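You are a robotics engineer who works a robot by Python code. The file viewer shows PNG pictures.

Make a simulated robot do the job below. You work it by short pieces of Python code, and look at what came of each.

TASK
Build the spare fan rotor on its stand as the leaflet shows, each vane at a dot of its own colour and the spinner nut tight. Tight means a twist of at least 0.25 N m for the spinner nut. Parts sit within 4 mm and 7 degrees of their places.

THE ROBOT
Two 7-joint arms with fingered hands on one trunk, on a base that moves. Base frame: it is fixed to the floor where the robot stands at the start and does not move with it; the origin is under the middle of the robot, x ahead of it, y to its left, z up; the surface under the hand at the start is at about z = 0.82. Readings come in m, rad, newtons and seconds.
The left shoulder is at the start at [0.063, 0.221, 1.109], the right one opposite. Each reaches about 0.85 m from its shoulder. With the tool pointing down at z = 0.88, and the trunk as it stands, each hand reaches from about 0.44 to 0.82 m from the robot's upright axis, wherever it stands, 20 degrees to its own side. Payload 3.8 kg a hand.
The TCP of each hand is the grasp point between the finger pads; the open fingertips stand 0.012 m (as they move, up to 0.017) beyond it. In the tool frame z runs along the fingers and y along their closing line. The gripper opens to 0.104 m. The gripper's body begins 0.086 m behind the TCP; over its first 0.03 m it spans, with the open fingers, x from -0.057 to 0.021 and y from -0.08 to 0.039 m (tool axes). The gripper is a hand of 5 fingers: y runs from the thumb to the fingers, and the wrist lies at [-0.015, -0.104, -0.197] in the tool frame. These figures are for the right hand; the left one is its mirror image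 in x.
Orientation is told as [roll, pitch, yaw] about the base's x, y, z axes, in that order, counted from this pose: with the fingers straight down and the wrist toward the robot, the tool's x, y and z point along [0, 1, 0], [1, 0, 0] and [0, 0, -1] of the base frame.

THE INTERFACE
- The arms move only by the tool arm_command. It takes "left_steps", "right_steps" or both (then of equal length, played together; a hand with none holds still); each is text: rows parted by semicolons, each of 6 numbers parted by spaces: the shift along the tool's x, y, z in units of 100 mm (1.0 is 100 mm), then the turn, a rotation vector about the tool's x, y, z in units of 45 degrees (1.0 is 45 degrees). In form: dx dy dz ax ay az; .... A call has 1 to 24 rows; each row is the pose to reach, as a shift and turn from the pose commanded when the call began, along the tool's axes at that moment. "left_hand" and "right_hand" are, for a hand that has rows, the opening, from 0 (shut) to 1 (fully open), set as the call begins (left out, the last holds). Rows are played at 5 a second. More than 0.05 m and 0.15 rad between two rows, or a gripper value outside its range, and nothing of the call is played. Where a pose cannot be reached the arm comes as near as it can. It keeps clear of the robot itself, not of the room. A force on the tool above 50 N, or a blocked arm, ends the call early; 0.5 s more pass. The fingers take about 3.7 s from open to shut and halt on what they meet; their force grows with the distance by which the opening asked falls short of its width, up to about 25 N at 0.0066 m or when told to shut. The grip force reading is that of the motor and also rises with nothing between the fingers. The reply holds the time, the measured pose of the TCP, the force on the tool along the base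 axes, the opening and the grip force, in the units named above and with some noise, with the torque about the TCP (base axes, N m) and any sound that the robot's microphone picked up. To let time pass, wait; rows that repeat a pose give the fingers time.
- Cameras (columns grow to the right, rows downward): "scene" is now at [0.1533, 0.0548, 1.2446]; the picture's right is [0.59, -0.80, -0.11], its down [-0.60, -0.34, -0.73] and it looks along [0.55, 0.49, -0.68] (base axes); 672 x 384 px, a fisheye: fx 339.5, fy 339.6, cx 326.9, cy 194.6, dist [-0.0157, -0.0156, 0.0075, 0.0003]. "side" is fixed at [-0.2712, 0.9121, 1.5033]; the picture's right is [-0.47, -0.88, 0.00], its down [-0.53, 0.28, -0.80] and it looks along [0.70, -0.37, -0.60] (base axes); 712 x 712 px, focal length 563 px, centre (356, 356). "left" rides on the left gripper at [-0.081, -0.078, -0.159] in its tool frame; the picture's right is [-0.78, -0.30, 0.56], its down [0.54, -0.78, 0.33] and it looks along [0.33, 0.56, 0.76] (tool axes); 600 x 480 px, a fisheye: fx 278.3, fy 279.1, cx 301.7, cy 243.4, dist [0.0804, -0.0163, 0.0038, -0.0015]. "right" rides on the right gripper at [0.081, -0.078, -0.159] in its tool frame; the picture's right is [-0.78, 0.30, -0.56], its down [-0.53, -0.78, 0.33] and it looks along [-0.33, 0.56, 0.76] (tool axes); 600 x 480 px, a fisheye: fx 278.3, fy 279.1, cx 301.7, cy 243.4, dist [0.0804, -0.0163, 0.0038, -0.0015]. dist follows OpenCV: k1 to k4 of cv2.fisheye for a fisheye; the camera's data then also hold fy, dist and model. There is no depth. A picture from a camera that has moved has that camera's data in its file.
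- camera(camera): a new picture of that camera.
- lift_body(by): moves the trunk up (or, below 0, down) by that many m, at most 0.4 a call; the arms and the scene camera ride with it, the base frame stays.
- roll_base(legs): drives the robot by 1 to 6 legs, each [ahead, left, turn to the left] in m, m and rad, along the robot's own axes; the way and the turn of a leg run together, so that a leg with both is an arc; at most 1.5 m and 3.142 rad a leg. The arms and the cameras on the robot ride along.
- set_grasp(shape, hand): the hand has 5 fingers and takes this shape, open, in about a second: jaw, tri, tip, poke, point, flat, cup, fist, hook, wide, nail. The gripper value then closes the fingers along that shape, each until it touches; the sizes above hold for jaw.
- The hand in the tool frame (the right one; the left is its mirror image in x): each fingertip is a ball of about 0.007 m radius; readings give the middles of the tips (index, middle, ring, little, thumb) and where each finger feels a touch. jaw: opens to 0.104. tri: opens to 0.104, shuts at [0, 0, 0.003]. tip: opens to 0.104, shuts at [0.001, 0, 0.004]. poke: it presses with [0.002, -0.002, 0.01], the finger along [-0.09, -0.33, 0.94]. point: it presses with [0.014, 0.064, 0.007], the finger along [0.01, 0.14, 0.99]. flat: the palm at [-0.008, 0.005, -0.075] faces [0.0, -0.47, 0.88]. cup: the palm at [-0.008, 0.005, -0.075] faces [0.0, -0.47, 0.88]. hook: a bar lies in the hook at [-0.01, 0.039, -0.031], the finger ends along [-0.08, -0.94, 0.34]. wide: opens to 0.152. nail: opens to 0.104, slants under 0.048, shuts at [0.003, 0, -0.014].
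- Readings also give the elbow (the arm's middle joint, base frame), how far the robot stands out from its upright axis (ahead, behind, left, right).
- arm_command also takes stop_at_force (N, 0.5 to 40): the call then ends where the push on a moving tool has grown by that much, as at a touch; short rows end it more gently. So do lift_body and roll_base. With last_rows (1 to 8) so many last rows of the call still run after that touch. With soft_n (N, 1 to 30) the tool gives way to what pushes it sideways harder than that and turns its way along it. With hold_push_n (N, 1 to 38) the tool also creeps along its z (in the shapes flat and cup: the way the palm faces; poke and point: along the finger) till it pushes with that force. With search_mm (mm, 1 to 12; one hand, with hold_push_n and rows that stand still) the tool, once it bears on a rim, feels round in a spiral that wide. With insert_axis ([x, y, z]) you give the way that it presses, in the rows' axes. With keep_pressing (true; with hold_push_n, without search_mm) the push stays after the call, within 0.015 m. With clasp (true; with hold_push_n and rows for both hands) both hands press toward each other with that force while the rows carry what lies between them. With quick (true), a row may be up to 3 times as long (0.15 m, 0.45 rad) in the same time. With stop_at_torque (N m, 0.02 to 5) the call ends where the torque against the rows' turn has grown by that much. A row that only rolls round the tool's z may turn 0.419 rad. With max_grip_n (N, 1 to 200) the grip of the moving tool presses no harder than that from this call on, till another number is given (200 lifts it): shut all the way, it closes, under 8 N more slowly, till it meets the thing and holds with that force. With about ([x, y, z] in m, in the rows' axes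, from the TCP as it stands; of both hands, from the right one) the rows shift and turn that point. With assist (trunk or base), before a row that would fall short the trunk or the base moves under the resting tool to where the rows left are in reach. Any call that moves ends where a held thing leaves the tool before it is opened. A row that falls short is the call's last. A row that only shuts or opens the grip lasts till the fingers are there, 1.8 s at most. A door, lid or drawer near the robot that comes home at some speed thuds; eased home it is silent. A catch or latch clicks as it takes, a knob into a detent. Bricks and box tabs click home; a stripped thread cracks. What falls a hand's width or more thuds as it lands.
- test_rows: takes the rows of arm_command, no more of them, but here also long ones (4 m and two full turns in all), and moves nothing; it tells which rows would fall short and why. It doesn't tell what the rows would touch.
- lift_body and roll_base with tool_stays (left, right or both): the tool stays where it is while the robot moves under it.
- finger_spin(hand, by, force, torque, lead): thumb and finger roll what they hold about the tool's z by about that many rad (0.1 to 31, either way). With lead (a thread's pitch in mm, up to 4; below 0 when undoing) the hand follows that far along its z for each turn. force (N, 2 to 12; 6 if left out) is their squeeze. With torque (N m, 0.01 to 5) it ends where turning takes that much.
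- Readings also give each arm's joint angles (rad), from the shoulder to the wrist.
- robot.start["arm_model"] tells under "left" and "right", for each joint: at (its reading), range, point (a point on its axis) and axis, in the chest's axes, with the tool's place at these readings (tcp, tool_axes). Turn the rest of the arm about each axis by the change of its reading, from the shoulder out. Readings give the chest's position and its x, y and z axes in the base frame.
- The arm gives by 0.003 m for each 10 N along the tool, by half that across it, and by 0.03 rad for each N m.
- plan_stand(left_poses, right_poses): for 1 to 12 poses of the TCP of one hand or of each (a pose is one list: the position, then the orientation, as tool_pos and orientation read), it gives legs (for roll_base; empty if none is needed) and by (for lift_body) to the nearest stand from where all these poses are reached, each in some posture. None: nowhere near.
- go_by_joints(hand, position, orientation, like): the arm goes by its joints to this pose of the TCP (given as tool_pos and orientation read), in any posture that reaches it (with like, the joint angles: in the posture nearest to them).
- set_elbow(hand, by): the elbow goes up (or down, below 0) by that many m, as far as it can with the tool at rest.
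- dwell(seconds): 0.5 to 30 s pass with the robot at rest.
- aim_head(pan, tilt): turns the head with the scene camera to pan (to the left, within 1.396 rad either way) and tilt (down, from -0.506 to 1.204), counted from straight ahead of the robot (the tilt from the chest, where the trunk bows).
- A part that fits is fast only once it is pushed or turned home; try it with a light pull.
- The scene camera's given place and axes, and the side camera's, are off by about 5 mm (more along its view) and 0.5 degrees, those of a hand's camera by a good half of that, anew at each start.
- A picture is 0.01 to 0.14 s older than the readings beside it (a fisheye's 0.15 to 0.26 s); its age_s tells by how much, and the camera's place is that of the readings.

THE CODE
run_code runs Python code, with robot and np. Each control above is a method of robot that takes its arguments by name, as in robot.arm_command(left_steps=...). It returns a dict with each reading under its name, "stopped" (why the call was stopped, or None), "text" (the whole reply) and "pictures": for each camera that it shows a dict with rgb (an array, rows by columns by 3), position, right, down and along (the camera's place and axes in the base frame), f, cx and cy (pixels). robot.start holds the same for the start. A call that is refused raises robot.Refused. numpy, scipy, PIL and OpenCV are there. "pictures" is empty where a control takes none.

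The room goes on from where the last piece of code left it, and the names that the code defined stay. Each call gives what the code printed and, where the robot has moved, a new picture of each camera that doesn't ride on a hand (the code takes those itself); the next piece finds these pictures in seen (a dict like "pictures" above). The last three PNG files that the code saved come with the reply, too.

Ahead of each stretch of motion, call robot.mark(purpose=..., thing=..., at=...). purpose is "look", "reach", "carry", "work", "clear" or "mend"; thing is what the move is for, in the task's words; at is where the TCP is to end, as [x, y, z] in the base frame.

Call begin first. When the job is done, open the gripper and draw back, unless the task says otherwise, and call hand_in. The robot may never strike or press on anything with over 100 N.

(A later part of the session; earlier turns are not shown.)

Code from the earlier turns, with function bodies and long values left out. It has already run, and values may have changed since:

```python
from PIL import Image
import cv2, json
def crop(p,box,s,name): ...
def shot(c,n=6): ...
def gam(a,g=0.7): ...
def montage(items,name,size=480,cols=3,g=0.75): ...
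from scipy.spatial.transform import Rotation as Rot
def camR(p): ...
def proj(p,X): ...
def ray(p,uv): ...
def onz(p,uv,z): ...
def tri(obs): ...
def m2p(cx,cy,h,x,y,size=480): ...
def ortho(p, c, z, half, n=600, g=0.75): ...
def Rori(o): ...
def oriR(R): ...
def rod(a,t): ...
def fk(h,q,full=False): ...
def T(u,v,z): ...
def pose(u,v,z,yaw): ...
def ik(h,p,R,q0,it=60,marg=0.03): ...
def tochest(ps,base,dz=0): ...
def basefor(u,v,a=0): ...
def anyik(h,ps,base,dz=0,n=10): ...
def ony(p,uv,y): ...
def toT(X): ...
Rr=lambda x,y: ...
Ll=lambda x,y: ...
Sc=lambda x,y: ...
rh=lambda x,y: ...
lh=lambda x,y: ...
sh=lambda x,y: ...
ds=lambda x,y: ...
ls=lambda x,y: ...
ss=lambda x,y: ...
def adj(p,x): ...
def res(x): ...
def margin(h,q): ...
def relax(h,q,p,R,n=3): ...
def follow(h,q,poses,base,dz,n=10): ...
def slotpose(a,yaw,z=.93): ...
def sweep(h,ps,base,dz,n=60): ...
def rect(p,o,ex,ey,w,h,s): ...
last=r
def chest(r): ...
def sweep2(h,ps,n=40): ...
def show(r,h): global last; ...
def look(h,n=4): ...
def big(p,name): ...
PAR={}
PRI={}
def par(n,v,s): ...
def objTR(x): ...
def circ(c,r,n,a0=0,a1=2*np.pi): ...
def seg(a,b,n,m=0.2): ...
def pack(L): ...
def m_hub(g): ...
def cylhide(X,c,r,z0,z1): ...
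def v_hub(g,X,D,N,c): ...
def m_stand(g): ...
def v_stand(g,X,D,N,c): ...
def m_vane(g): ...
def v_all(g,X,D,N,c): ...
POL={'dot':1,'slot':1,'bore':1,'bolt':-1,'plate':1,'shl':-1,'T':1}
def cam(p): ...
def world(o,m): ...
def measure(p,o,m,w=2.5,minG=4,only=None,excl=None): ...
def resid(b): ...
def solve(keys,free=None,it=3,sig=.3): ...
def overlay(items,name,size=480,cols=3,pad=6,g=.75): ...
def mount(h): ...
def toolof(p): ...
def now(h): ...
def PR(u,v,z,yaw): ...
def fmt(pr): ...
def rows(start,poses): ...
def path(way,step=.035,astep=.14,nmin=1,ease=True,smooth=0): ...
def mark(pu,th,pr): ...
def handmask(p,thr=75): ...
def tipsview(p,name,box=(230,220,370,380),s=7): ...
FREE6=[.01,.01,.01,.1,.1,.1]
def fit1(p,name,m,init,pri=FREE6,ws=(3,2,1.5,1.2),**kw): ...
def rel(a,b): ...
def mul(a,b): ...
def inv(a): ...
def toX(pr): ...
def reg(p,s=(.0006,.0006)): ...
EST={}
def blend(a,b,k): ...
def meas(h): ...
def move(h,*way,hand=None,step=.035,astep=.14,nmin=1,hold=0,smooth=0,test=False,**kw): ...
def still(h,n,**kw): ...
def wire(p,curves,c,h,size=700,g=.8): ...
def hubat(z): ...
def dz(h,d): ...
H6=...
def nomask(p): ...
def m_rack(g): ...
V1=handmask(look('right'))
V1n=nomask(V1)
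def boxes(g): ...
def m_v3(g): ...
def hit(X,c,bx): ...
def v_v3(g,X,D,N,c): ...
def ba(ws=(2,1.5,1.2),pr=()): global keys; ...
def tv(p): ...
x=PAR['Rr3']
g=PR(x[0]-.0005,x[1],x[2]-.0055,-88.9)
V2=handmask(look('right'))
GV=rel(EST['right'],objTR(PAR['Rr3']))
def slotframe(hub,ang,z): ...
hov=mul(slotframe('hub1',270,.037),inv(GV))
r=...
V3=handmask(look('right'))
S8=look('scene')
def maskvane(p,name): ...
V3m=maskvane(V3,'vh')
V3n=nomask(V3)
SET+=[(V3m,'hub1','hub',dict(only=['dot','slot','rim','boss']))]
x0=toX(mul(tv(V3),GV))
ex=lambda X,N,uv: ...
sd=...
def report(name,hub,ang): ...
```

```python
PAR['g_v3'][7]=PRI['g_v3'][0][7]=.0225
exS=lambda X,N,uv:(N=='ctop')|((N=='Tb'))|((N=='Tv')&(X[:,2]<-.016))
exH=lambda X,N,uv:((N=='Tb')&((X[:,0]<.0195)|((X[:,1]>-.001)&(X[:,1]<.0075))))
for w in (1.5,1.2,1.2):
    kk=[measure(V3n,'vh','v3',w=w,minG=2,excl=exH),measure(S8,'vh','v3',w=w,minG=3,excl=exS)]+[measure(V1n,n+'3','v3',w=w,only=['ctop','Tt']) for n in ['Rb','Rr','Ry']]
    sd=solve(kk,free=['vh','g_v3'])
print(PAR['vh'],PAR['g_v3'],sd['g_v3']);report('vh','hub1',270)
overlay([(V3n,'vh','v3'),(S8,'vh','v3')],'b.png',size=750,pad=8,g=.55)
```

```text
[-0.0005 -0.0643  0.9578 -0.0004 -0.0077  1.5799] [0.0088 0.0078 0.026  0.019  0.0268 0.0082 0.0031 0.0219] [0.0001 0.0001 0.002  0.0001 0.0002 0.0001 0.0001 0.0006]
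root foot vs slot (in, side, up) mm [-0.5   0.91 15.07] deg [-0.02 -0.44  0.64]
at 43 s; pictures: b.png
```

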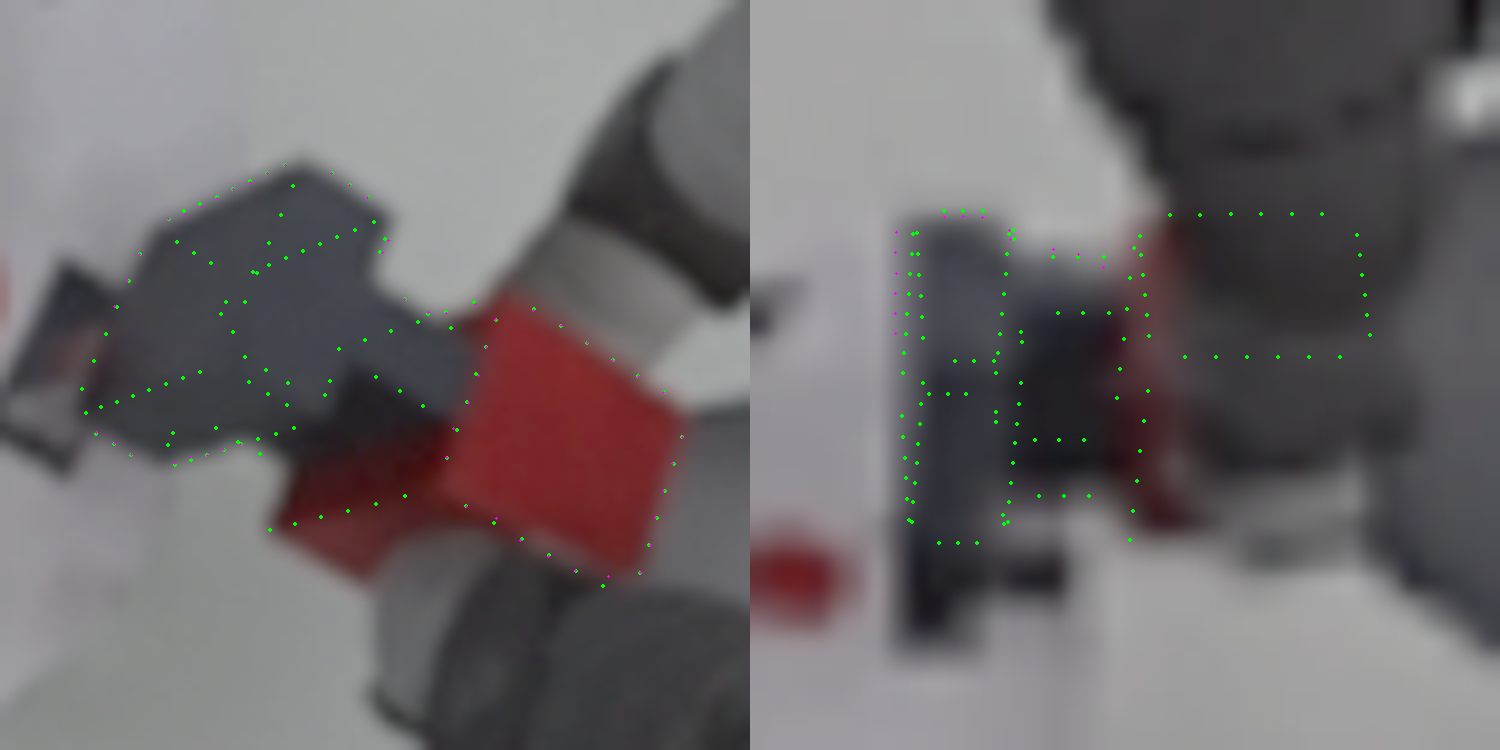

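```python
EST['right']=tv(V3);GV=rel(EST['right'],objTR(PAR['vh']))
r=move('right',mul(slotframe('hub1',270,.025),inv(GV)),nmin=3,hold=2)
NH=[0]
def gauge(h,ang,scene=True,exhub=None,pic=True):
    global GV,HUB,VH,VS
    p=handmask(look(h));reg(p);PRI[p['id']][1][:3]=.001;NH[0]+=1;vh='vh%d'%NH[0];hb='hubv%d'%NH[0]
    par(vh,toX(mul(toolof(p),GV)),FREE6);pm=maskvane(p,vh);pn=nomask(p)
    par(hb,PAR[HUB],[.0002,.0002,.0001,.0005,.0005,.05]);free=[p['id'],hb]
    if scene: s=reg(look('scene'));free.append(s['id'])
    for w in (4,2.5,1.5,1.2):
        kk=[measure(pm,hb,'hub',w=w,only=['dot','slot','rim'] if w<2 else ['dot'],excl=exhub)]
        if scene and w<3: kk.append(measure(s,hb,'hub',w=min(w,1.8),only=['dot','slot','rim'],excl=exhub))
        solve(kk,free=free,it=2)
    par(vh,toX(mul(tv(p),GV)),[.0005]*3+[.02]*3)
    for w in (2.5,1.5,1.2):
        kk=[measure(pn,vh,'v3',w=w,minG=2,excl=(lambda X,N,uv:exH(X*[1,1 if h=='right' else -1,1],N,uv)))]
        if scene and w<2: kk.append(measure(s,vh,'v3',w=w,minG=3,excl=exS))
        solve(kk,free=[vh],it=2)
    HUB=hb;print('hub',PAR[hb][:3],np.degrees(PAR[hb][5]).round(2),'view',PAR[p['id']][:3]);report(vh,hb,ang)
    EST[h]=tv(p);G2=rel(EST[h],objTR(PAR[vh]));d=rel(GV,G2);print('in-hand change',(d[0]*1e3).round(2),np.degrees(Rot.from_matrix(d[1]).as_rotvec()).round(2));GV=G2
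    VH=(p,vh)
    if pic: overlay([(pn,vh,'v3'),(pm,hb,'hub')]+([(s,vh,'v3')] if scene else []),'b.png',size=520,pad=8,g=.55)
HUB='hub1';MNT={h:mount(h) for h in ['right']}
_mount=mount
def mount(h): return MNT[h] if h in MNT else _mount(h)
gauge('right',270)
```

```text
t 43.9 stopped: None | T [ 0.0004 -0.0629  0.9416] rp [-0.041, -0.003] yaw -0.79 F [-0.3, 0.7, -0.2] M [0.0, 0.0, 0.0] open 0.0082 grip 25.0
   > left_mean force: [0.0, 0.73, -0.03]
   > right_mean force: [0.22, 0.05, -0.39]
   > right_touch: [[-0.0001, 0.0066, 0.0034], -, -, -, [-0.0008, -0.0091, 0.0029]]
   > right joints allow a turn about the tool's z of: [0.524, -3.84]
   meas [-0.0003 -0.0627  0.9408] rpy [-2.45 -0.16 -0.83]  est [ 0.0002 -0.0635  0.9408] rpy [-2.75 -0.17 -0.89]
hub [ 0.0002 -0.0015  0.921 ] 89.63 view [ 0.0015 -0.0005 -0.0002]
root foot vs slot (in, side, up) mm [0.99 1.16 4.13] deg [ 1.13 -1.02  0.67]
in-hand change [0.14 0.14 0.17] [ 1.12 -0.55  0.31]
at 44 s; pictures: scene, side, b.png
```

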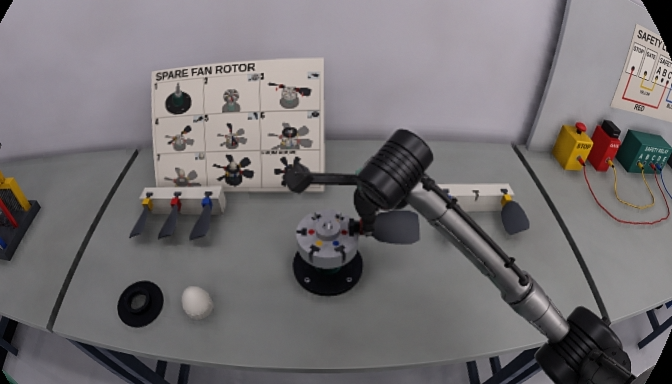

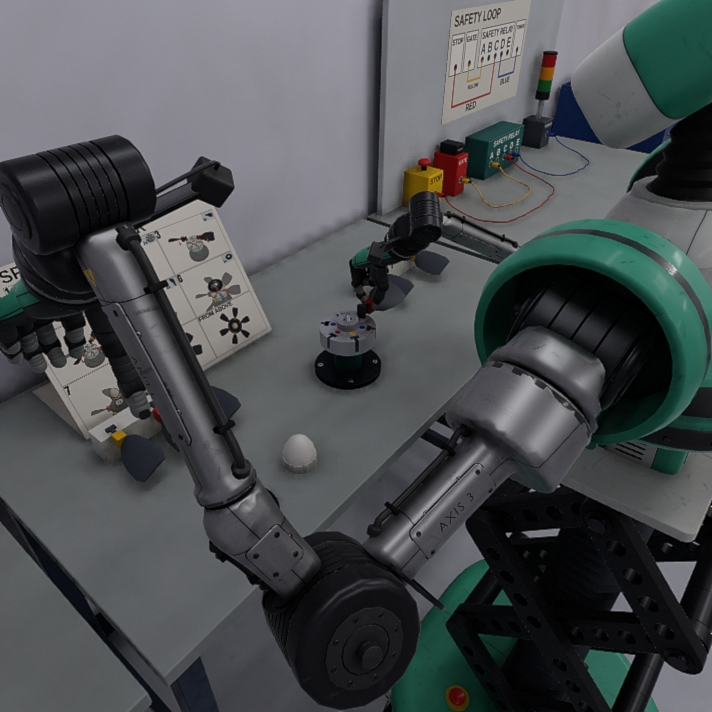

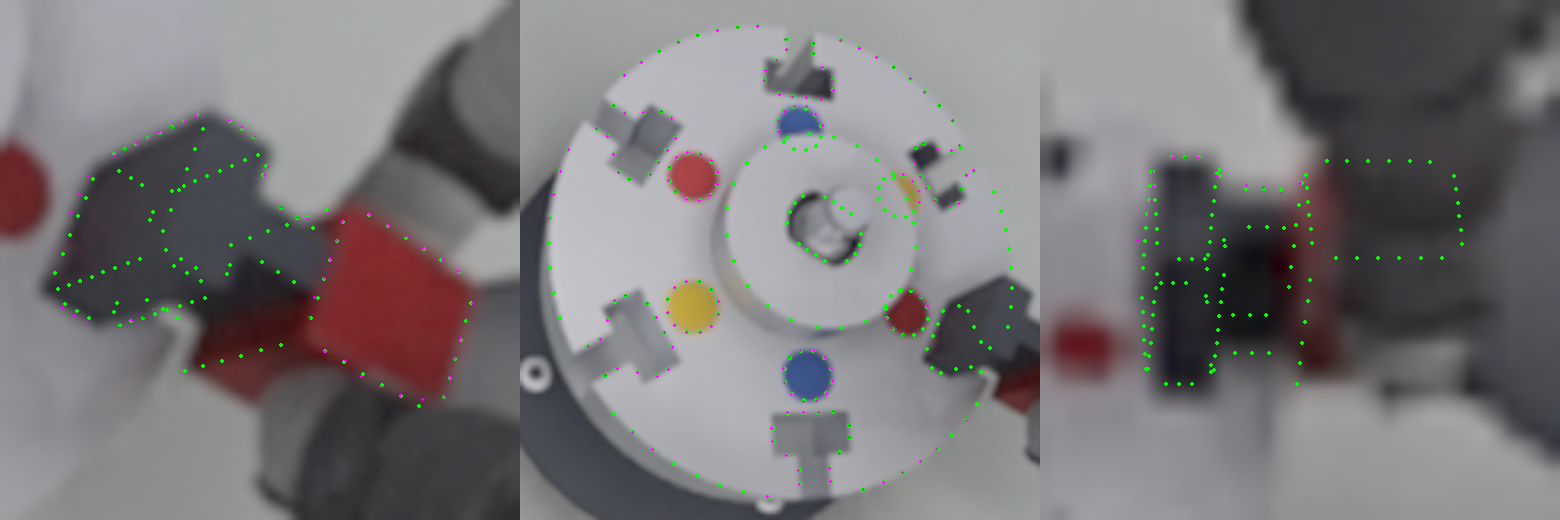

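```python
GV=rel(tv(V3),objTR(PAR['vh']));par('tmp',toX(mul(EST['right'],GV)),1);report('tmp',HUB,270)
at=lambda ang,z: mul(slotframe(HUB,ang,z),inv(GV))
r=move('right',at(270,.0245),at(270,.012),step=.0013,stop_at_force=2.5)
exH=lambda X,N,uv:(N=='Tb')|((N=='Tv')&(X[:,2]<-ZCUT[0]));ZCUT=[.009]
gauge('right',270,scene=False)
```

```text
root foot vs slot (in, side, up) mm [0.66 0.5  3.69] deg [ 0.01 -0.47  0.35]
t 45.7 stopped: stopped in row 6 (right hand): the force on the tool changed by as much as was asked; the commanded pose now lies on the row's line, as far along as the tool got | T [-0.0005 -0.0627  0.9362] rp [-0.049, -0.004] yaw -1.25 F [0.4, -1.1, 0.5] M [0.02, 0.0, 0.0] open 0.0085 grip 25.2
   > right_touch: [[0.0013, 0.0079, 0.004], -, -, -, [0.0003, -0.0091, 0.0026]]
   > right joints allow a turn about the tool's z of: [0.524, -3.84]
   > stopped in row 6 (right hand): the force on the tool changed by as much as was asked; the commanded pose now lies on the row's line, as far along as the tool got
   meas [ 0.0001 -0.0633  0.9364] rpy [-2.81 -0.17 -1.48]  est [ 0.0001 -0.0633  0.9364] rpy [-2.81 -0.17 -1.48]
hub [ 0.0003 -0.0015  0.921 ] 89.41 view [-0.0004  0.001  -0.    ]
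root foot vs slot (in, side, up) mm [ 0.14 -0.32 -0.92] deg [-0.14 -1.75 -1.12]
in-hand change [-0.28 -0.07 -0.06] [-0.15 -1.65 -1.04]
at 46 s; pictures: scene, side, b.png
```

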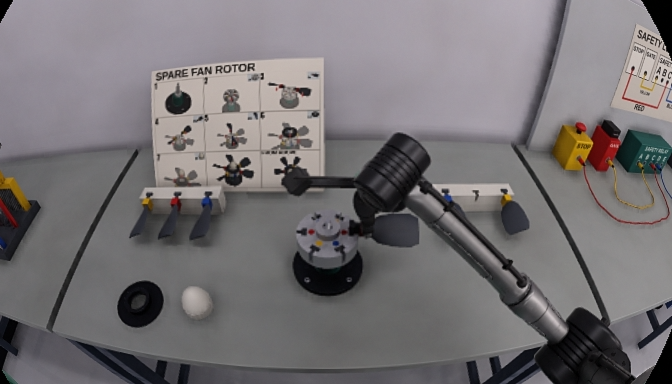

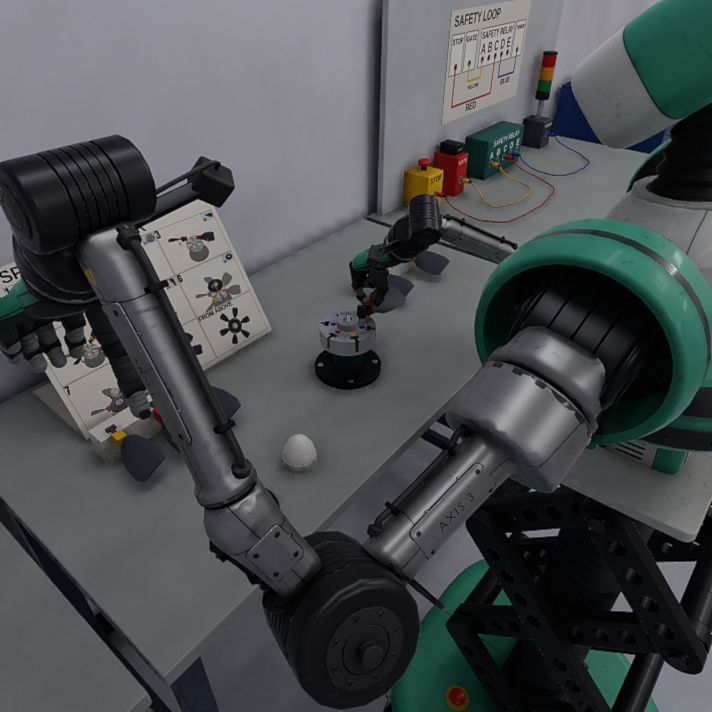

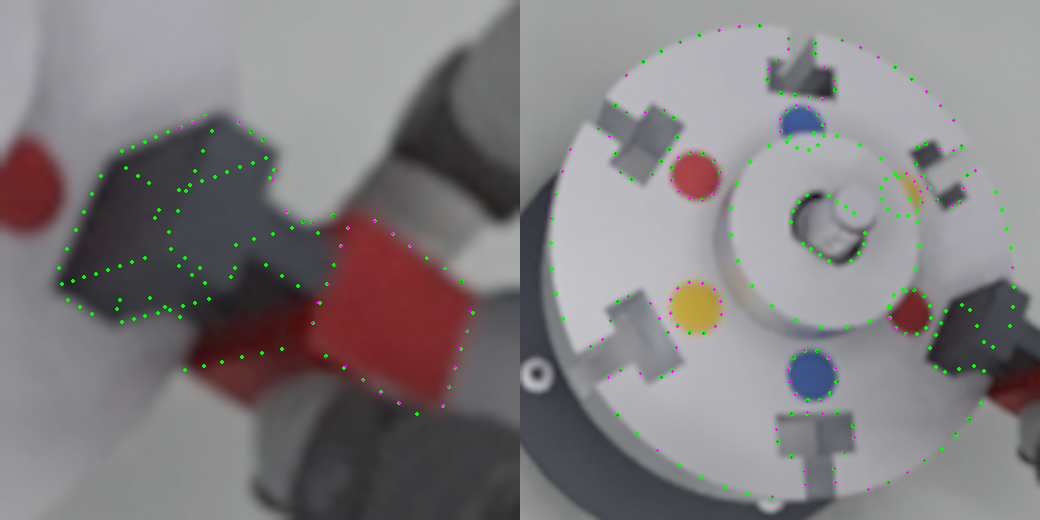

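```python
p=VH[0];s=reg(look('scene',8));d=reg(look('side',8))
for q in (s,d):
    for w in (3,2,1.2): solve([measure(q,HUB,'hub',w=w,only=['dot','slot','rim'])],free=[q['id']])
c=world(VH[1],'v3')[0].mean(0);Xh,_,Nh=world(HUB,'hub');Xs=Xh[Nh=='slot']
def zoomc(p,box,s,g=.5): return np.array(Image.fromarray(gam(p['rgb'],g)).crop(box).resize(((box[2]-box[0])*s,(box[3]-box[1])*s),Image.BICUBIC))
box=(240,255,315,330)
a=zoomc(V3,box,7);b=zoomc(p,box,7);mix=a.copy();mix[...,0]=a[...,1];mix[...,1]=b[...,1];mix[...,2]=b[...,1]
foot=mul(slotframe(HUB,270,0),(np.array([.023,0,0.005]),np.eye(3)))[0]
Image.fromarray(np.vstack([np.hstack([a,b,mix]),np.hstack([wire(p,[Xs],foot,25,525,.45),wire(s,[Xs],foot,18,525,.5),wire(d,[Xs],foot,18,525,.5)])])).save('a.png')
```

```text
at 46 s; pictures: a.png
```

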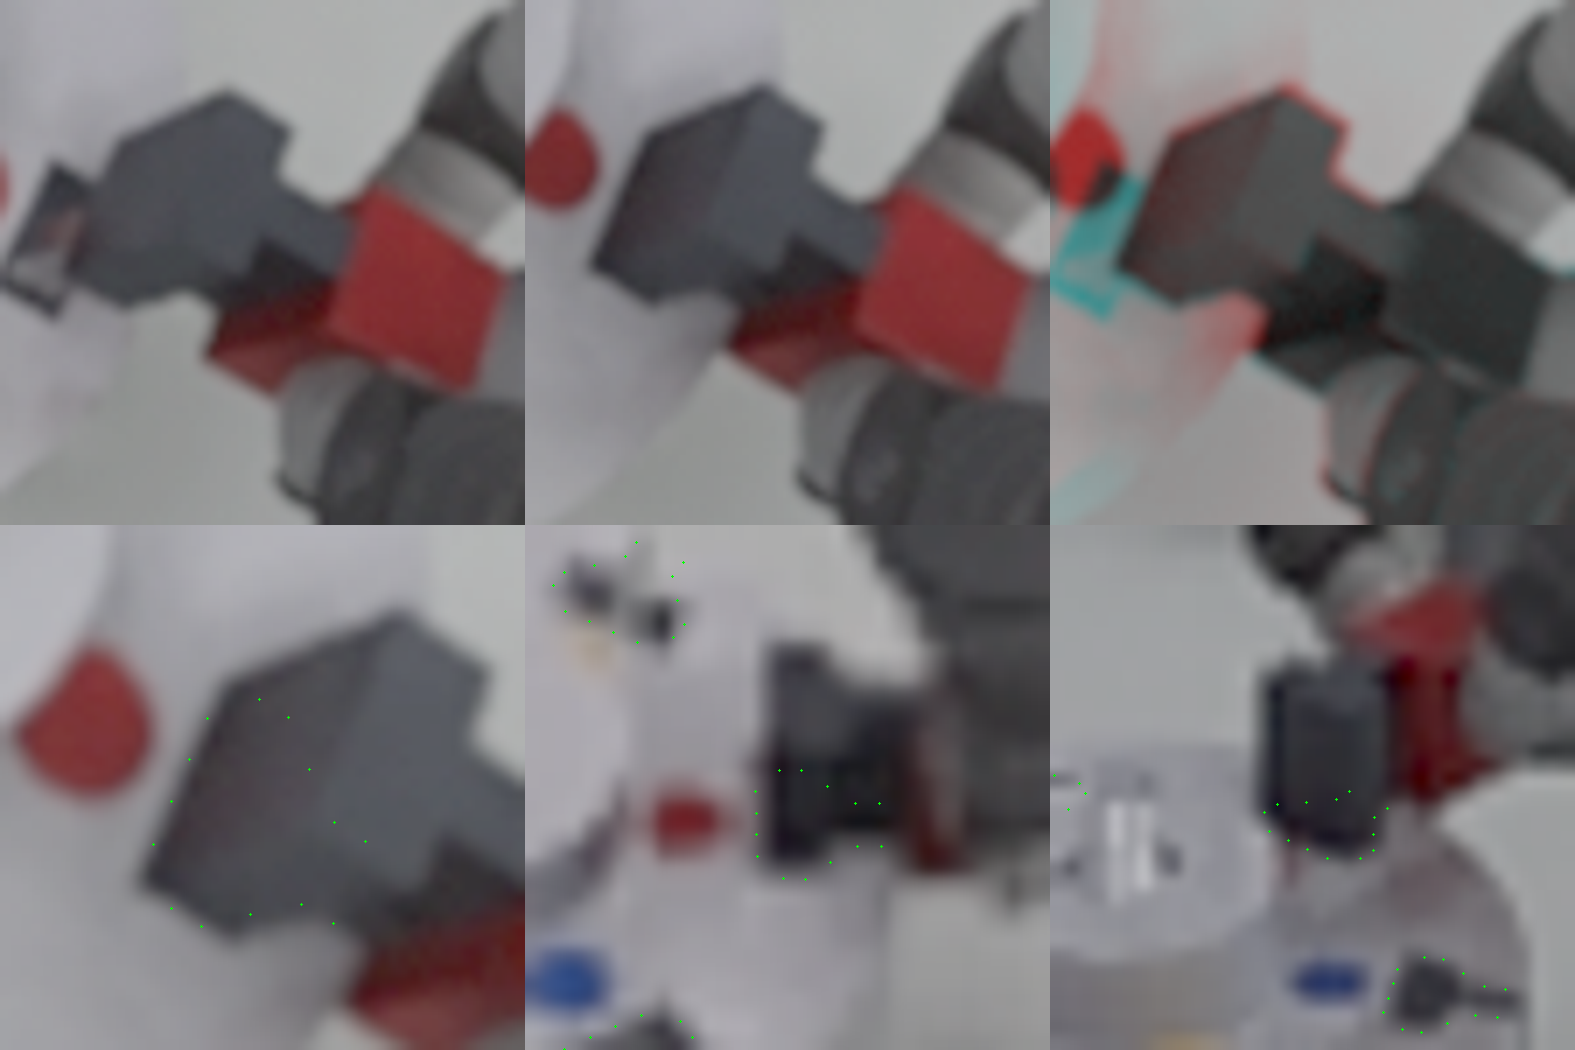

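```python
def at(ang,z,i=0,s=0): return mul(mul(slotframe(HUB,ang,z),(np.array([i,s,0.]),np.eye(3))),inv(GV))
r=move('right',at(270,.0212,.0003),at(270,.012,.0003),step=.0012,astep=.015,stop_at_force=2.5)
gauge('right',270,scene=False)
```

```text
t 47.6 stopped: stopped in row 7 (right hand): the force on the tool changed by as much as was asked; the commanded pose now lies on the row's line, as far along as the tool got | T [-0.0004 -0.0628  0.9349] rp [-0.083, -0.002] yaw -0.16 F [1.7, -0.7, 0.4] M [0.0, -0.01, -0.01] open 0.0085 grip 25.2
   > right_touch: [[0.0005, 0.0071, 0.004], -, -, -, [-0.0001, -0.0087, 0.003]]
   > right joints allow a turn about the tool's z of: [0.524, -3.84]
   > stopped in row 7 (right hand): the force on the tool changed by as much as was asked; the commanded pose now lies on the row's line, as far along as the tool got
   meas [-0.0001 -0.0627  0.9355] rpy [-4.62 -0.27 -0.31]  est [-0.0001 -0.0627  0.9355] rpy [-4.62 -0.27 -0.31]
hub [ 0.0003 -0.0014  0.921 ] 89.62 view [0.0004 0.0008 0.001 ]
root foot vs slot (in, side, up) mm [ 0.05 -0.26 -3.01] deg [-0.37  0.79 -0.05]
in-hand change [ 0.41 -0.   -0.27] [-0.14  0.73  0.13]
at 48 s; pictures: scene, side, b.png
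```

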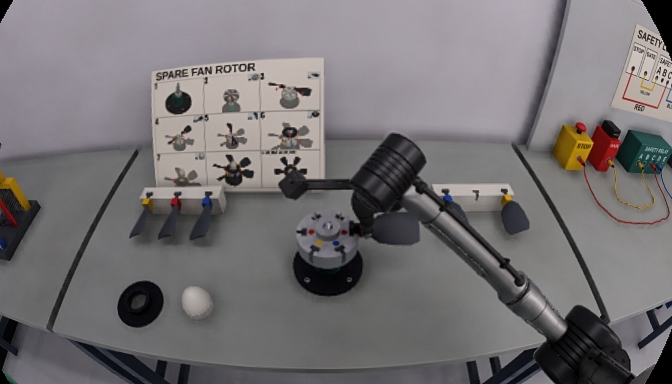

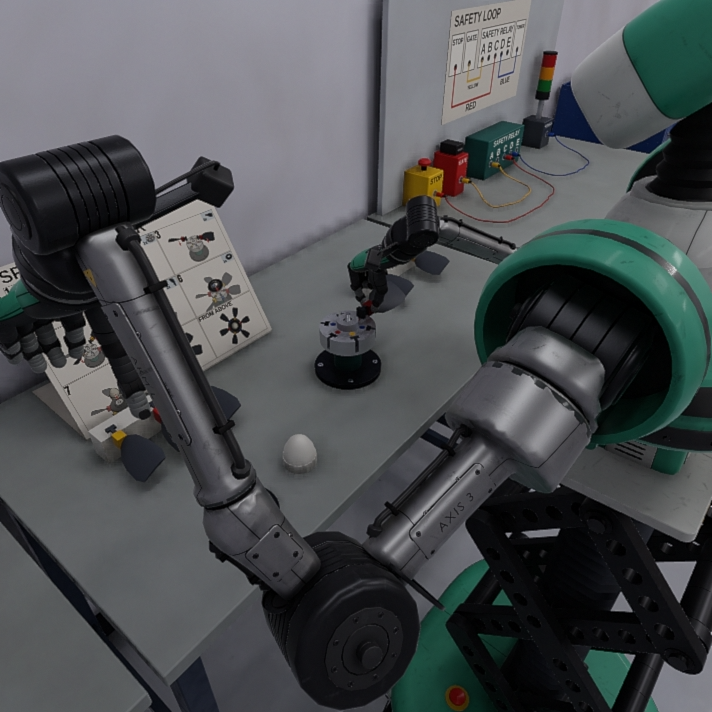

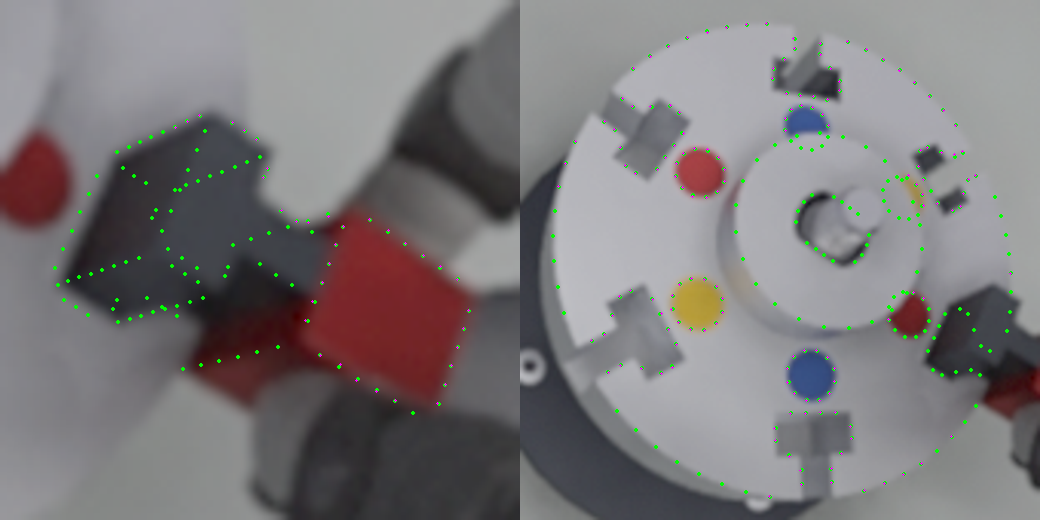

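```python
mark('work','red vane',dz('right',-.019))
r=move('right',dz('right',-.021),step=.002,stop_at_force=4)
ZCUT=[0];gauge('right',270,scene=False)
```

```text
t 50.3 stopped: None | T [-0.0002 -0.0633  0.9145] rp [-0.083, -0.002] yaw -0.16 F [1.5, -2.8, 0.4] M [0.04, -0.02, -0.02] open 0.0085 grip 24.8
   > right_touch: [[0.002, 0.0075, 0.0045], -, -, -, [-0.0004, -0.0085, 0.002]]
   > right joints allow a turn about the tool's z of: [0.873, -3.84]
   meas [ 0.0004 -0.0632  0.9151] rpy [-4.65 -0.28 -0.21]  est [ 0.0003 -0.0636  0.9146] rpy [-4.63 -0.27 -0.27]
hub [ 0.0003 -0.0014  0.921 ] 89.47 view [ 0.0008  0.001  -0.0011]
root foot vs slot (in, side, up) mm [  0.08  -0.18 -21.02] deg [-0.84 -0.47  0.1 ]
in-hand change [-0.32 -0.07  0.08] [-0.46 -1.29 -0.11]
at 50 s; pictures: scene, side, b.png
```

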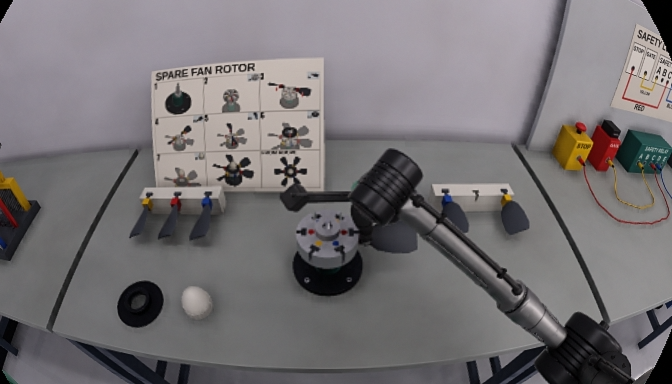

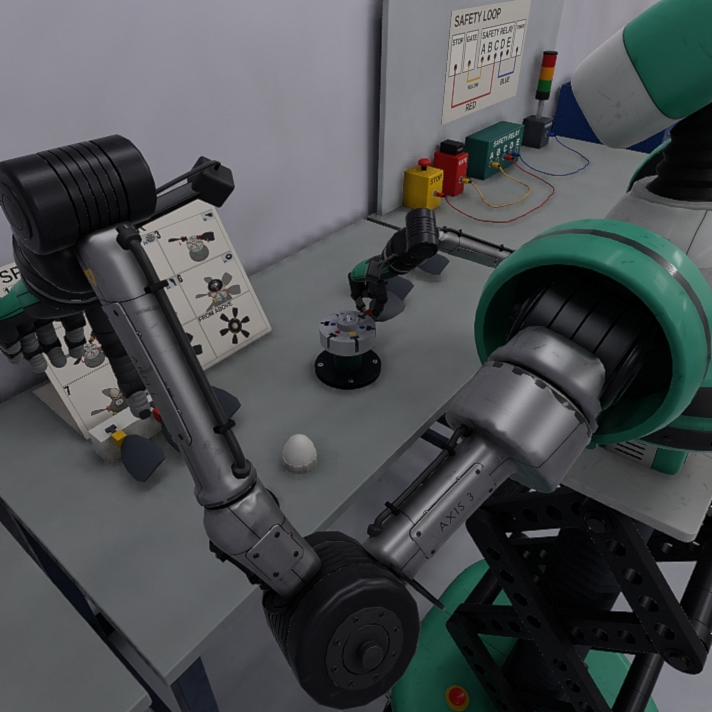

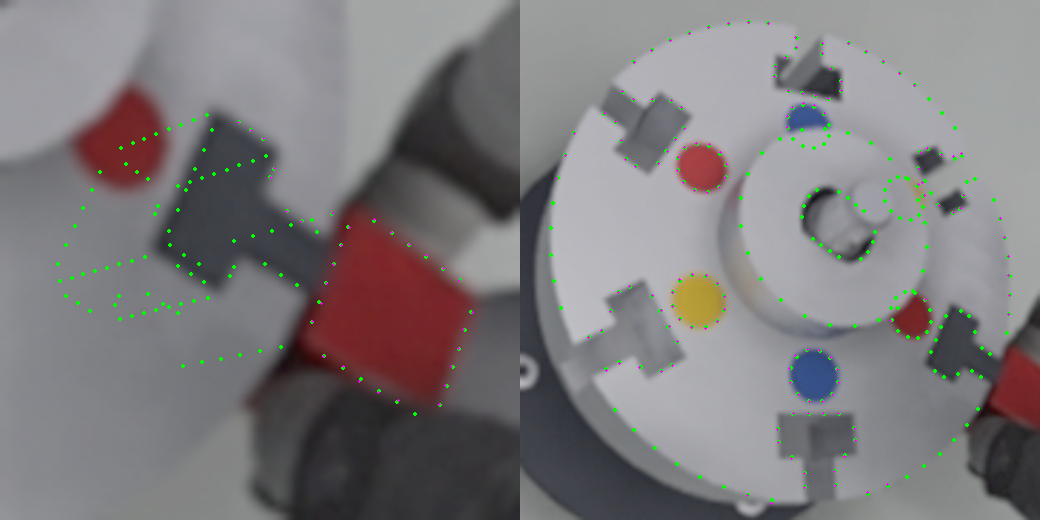

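```python
r=move('right',dz('right',-.004),step=.001,stop_at_force=4,hold=1)
gauge('right',270,scene=False)
```

```text
t 52.1 stopped: stopped in row 6 (right hand): the force on the tool changed by as much as was asked; the commanded pose now lies on the row's line, as far along as the tool got | T [-0.0004 -0.063   0.9145] rp [-0.08, -0.004] yaw -0.21 F [1.5, -1.6, 2.6] M [0.03, -0.02, -0.03] open 0.0085 grip 25.1
   > right_touch: [[0.0002, 0.0071, 0.0038], -, -, -, [0.0007, -0.0082, 0.0031]]
   > right joints allow a turn about the tool's z of: [0.873, -3.84]
   > stopped in row 6 (right hand): the force on the tool changed by as much as was asked; the commanded pose now lies on the row's line, as far along as the tool got
   meas [ 0.0001 -0.0637  0.9144] rpy [-4.66 -0.36 -0.14]  est [ 0.0001 -0.0637  0.9144] rpy [-4.66 -0.36 -0.14]
hub [ 0.0003 -0.0014  0.921 ] 89.62 view [-0.0006  0.      0.    ]
root foot vs slot (in, side, up) mm [ -0.17  -1.12 -23.27] deg [-1.09 -1.14 -1.09]
in-hand change [-0.45  0.03  0.26] [-0.16 -0.67 -1.12]
at 52 s; pictures: scene, side, b.png
```

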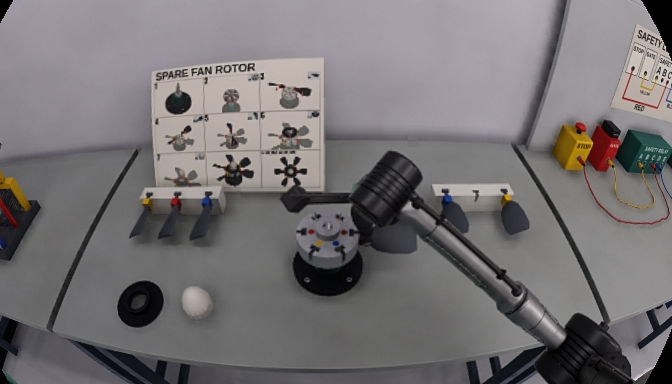

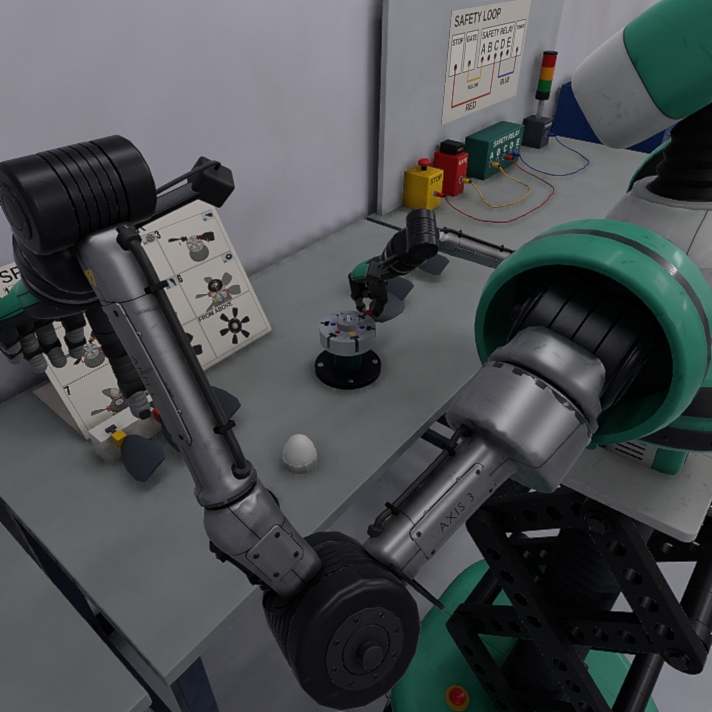

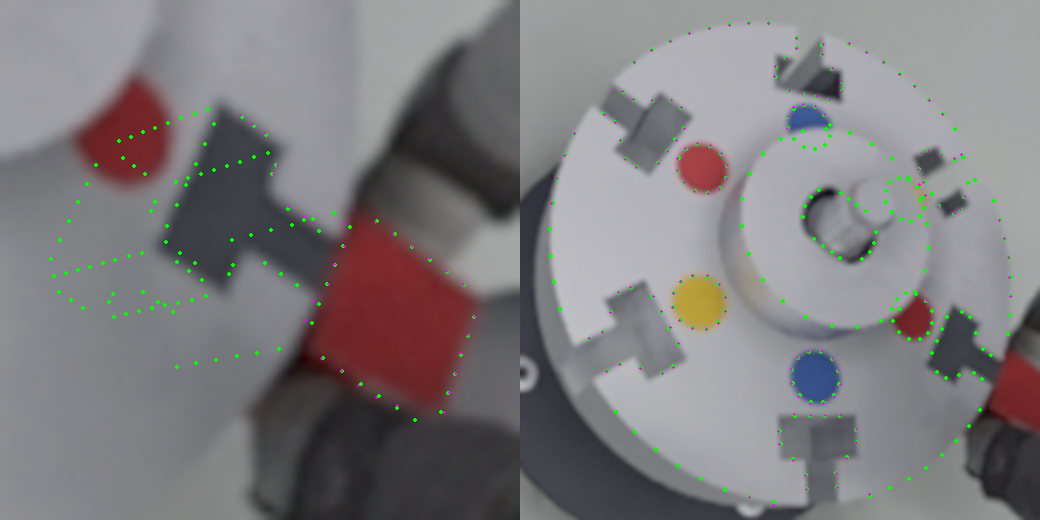

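```python
mark('clear','red vane',dz('right',.04))
r=still('right',1,hand=.31)
x=PAR['Ry3'];g=PR(x[0]-.0005,x[1],.893,-88.9);mark('reach','yellow vane',g)
r=move('right',dz('right',.045),PR(.11,-.35,.95,-75),g,smooth=1,hold=2);print(r['right_joint angles'])
VY=handmask(look('right'))
EST['left']=meas('left');print(fmt(EST['left']),last['left_joint angles'])
x=PAR['Lr'];g=PR(x[0]-.0005,x[1],.895,91.1);print(x)
move('left',PR(x[0]-.02,x[1]+.01,.94,85),g,test=True)
q0=np.array(last['left_joint angles']);C,c=chest(last)
q1,ok=ik('left',C.T@(g[0]-c),C.T@g[1],[1.021,0.236,-0.48,0.885,-0.122,-1.794,1.623]);print(q1,ok)
for t in np.linspace(0,1,9): print(toT(C@fk('left',q0*(1-t)+q1*t)[0]+c))
```

```text
t 53.8 stopped: None | T [-0.0006 -0.0623  0.913 ] rp [-0.081, -0.003] yaw -0.16 F [-0.1, 0.1, 0.8] M [0.03, -0.02, -0.02] open 0.0317 grip 0.1
   > left_mean force: [0.09, 0.02, -0.01]
   > right_mean force: [0.44, -0.45, 0.81]
   > right joints allow a turn about the tool's z of: [0.873, -3.84]
   meas [-0.0007 -0.0625  0.9129] rpy [-4.71 -0.25 -0.25]  est [ 0.0001 -0.0634  0.9136] rpy [-4.68 -0.32 -0.18]
t 57.2 stopped: None | T [ 0.1316 -0.4042  0.8946] rp [-0.004, -0.001] yaw -88.68 F [-0.6, -0.6, 0.6] M [0.01, 0.0, 0.0] open 0.0317 grip 0.0
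   > left_mean force: [-0.09, 0.31, -0.13]
   > right_mean force: [0.46, 0.03, -0.55]
   > right joints allow a turn about the tool's z of: [0.175, -2.443]
   meas [ 0.1325 -0.4041  0.8945] rpy [ -0.18  -0.09 -88.74]  est [ 0.1333 -0.4044  0.8935] rpy [ -0.06  -0.03 -88.84]
[1.026, 0.325, -0.407, 0.827, -0.133, -1.696, 1.522]
[-0.1494  0.4973  1.1886] rpy [-0.08  0.14 -0.05] [0.243, 1.072, 0.845, 1.967, 1.253, -2.009, 0.01]
[ 0.1207  0.3312  0.8728  0.     -0.      0.0218]
14 ['every row is in reach']
[ 0.9801  0.2605 -0.4678  0.9566 -0.1261 -1.8494  1.6519] True
[-0.1507  0.4961  1.1886]
[-0.1124  0.5066  1.136 ]
[-0.0724  0.5025  1.0789]
[-0.0332  0.4846  1.0221]
[0.0029 0.4561 0.9702]
[0.035  0.422  0.9278]
[0.0636 0.3876 0.8987]
[0.0912 0.3571 0.8867]
[0.1202 0.3312 0.895 ]
at 57 s; pictures: scene, side
```

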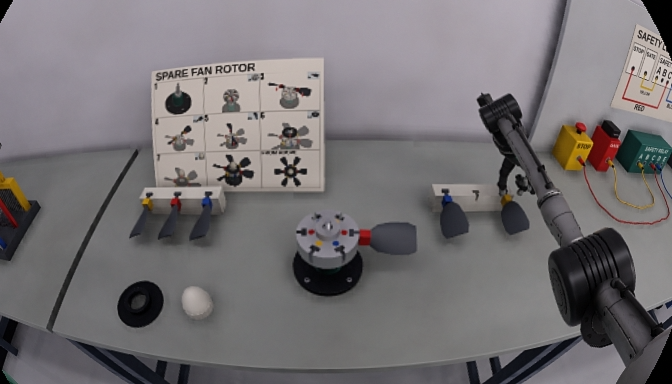

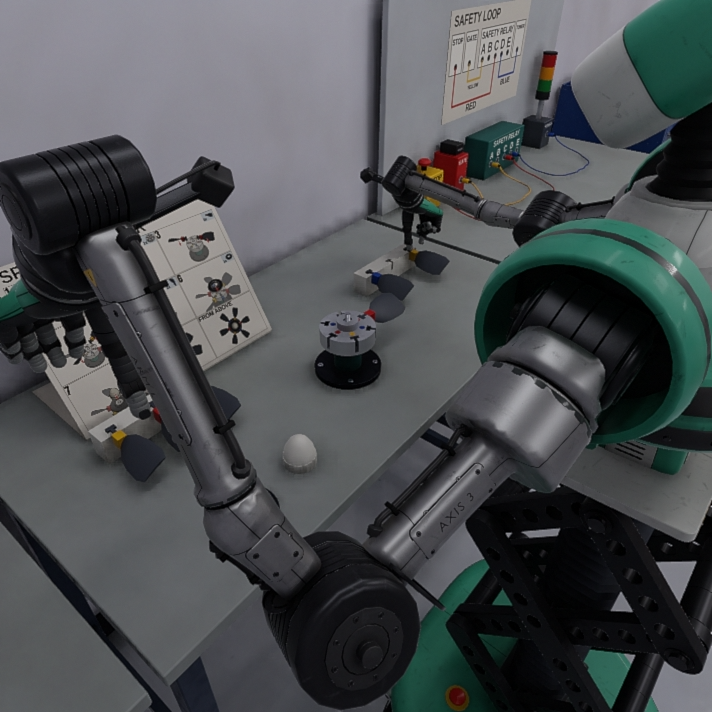

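```python
mark('reach','red vane',PR(x[0],x[1],.868,91.1))
r=robot.set_grasp(shape='tip',hand='left');show(r,'left');EST['left']=blend(EST['left'],meas('left'),.5)
r=move('left',PR(x[0]-.02,x[1]+.01,.945,85),g,hand=.31,smooth=1,hold=2);print(r['left_joint angles'],r['left_fingertips'])
W1=handmask(look('left'));W1n=nomask(W1);big(W1,'a.png')
overlay([(W1n,'rackL','rack'),(W1n,'Lr','vane')],'b.png',size=600)
```

```text
t 58.1 stopped: None | T [-0.1494  0.4976  1.1881] rp [-0.003, 0.004] yaw -0.04 F [-0.1, 0.2, -1.1] M [0.01, -0.01, 0.02] open 0.1033 grip 0.2
t 61.7 stopped: None | T [0.119  0.3319 0.8942] rp [0.0, 0.001] yaw 91.0 F [-0.4, -0.8, -0.7] M [0.0, -0.04, -0.01] open 0.0327 grip 0.1
   > left_mean force: [-0.2, 0.48, -0.06]
   > right_mean force: [-0.29, -0.29, 0.51]
   > left joints allow a turn about the tool's z of: [2.967, -0.349]
   meas [0.119  0.3319 0.8945] rpy [ 0.13  0.02 91.05]  est [0.1197 0.3315 0.8948] rpy [ 0.05  0.01 91.08]
[1.045, 0.372, -0.719, 0.979, 0.143, -1.857, 1.772] [[0.0003, 0.0228, 0.0041], [0.0088, -0.004, -0.0467], [0.0255, -0.0069, -0.0553], [0.036, -0.0086, -0.0623], [0.0003, -0.0239, 0.0024]]
at 62 s; pictures: scene, side, a.png, b.png
```

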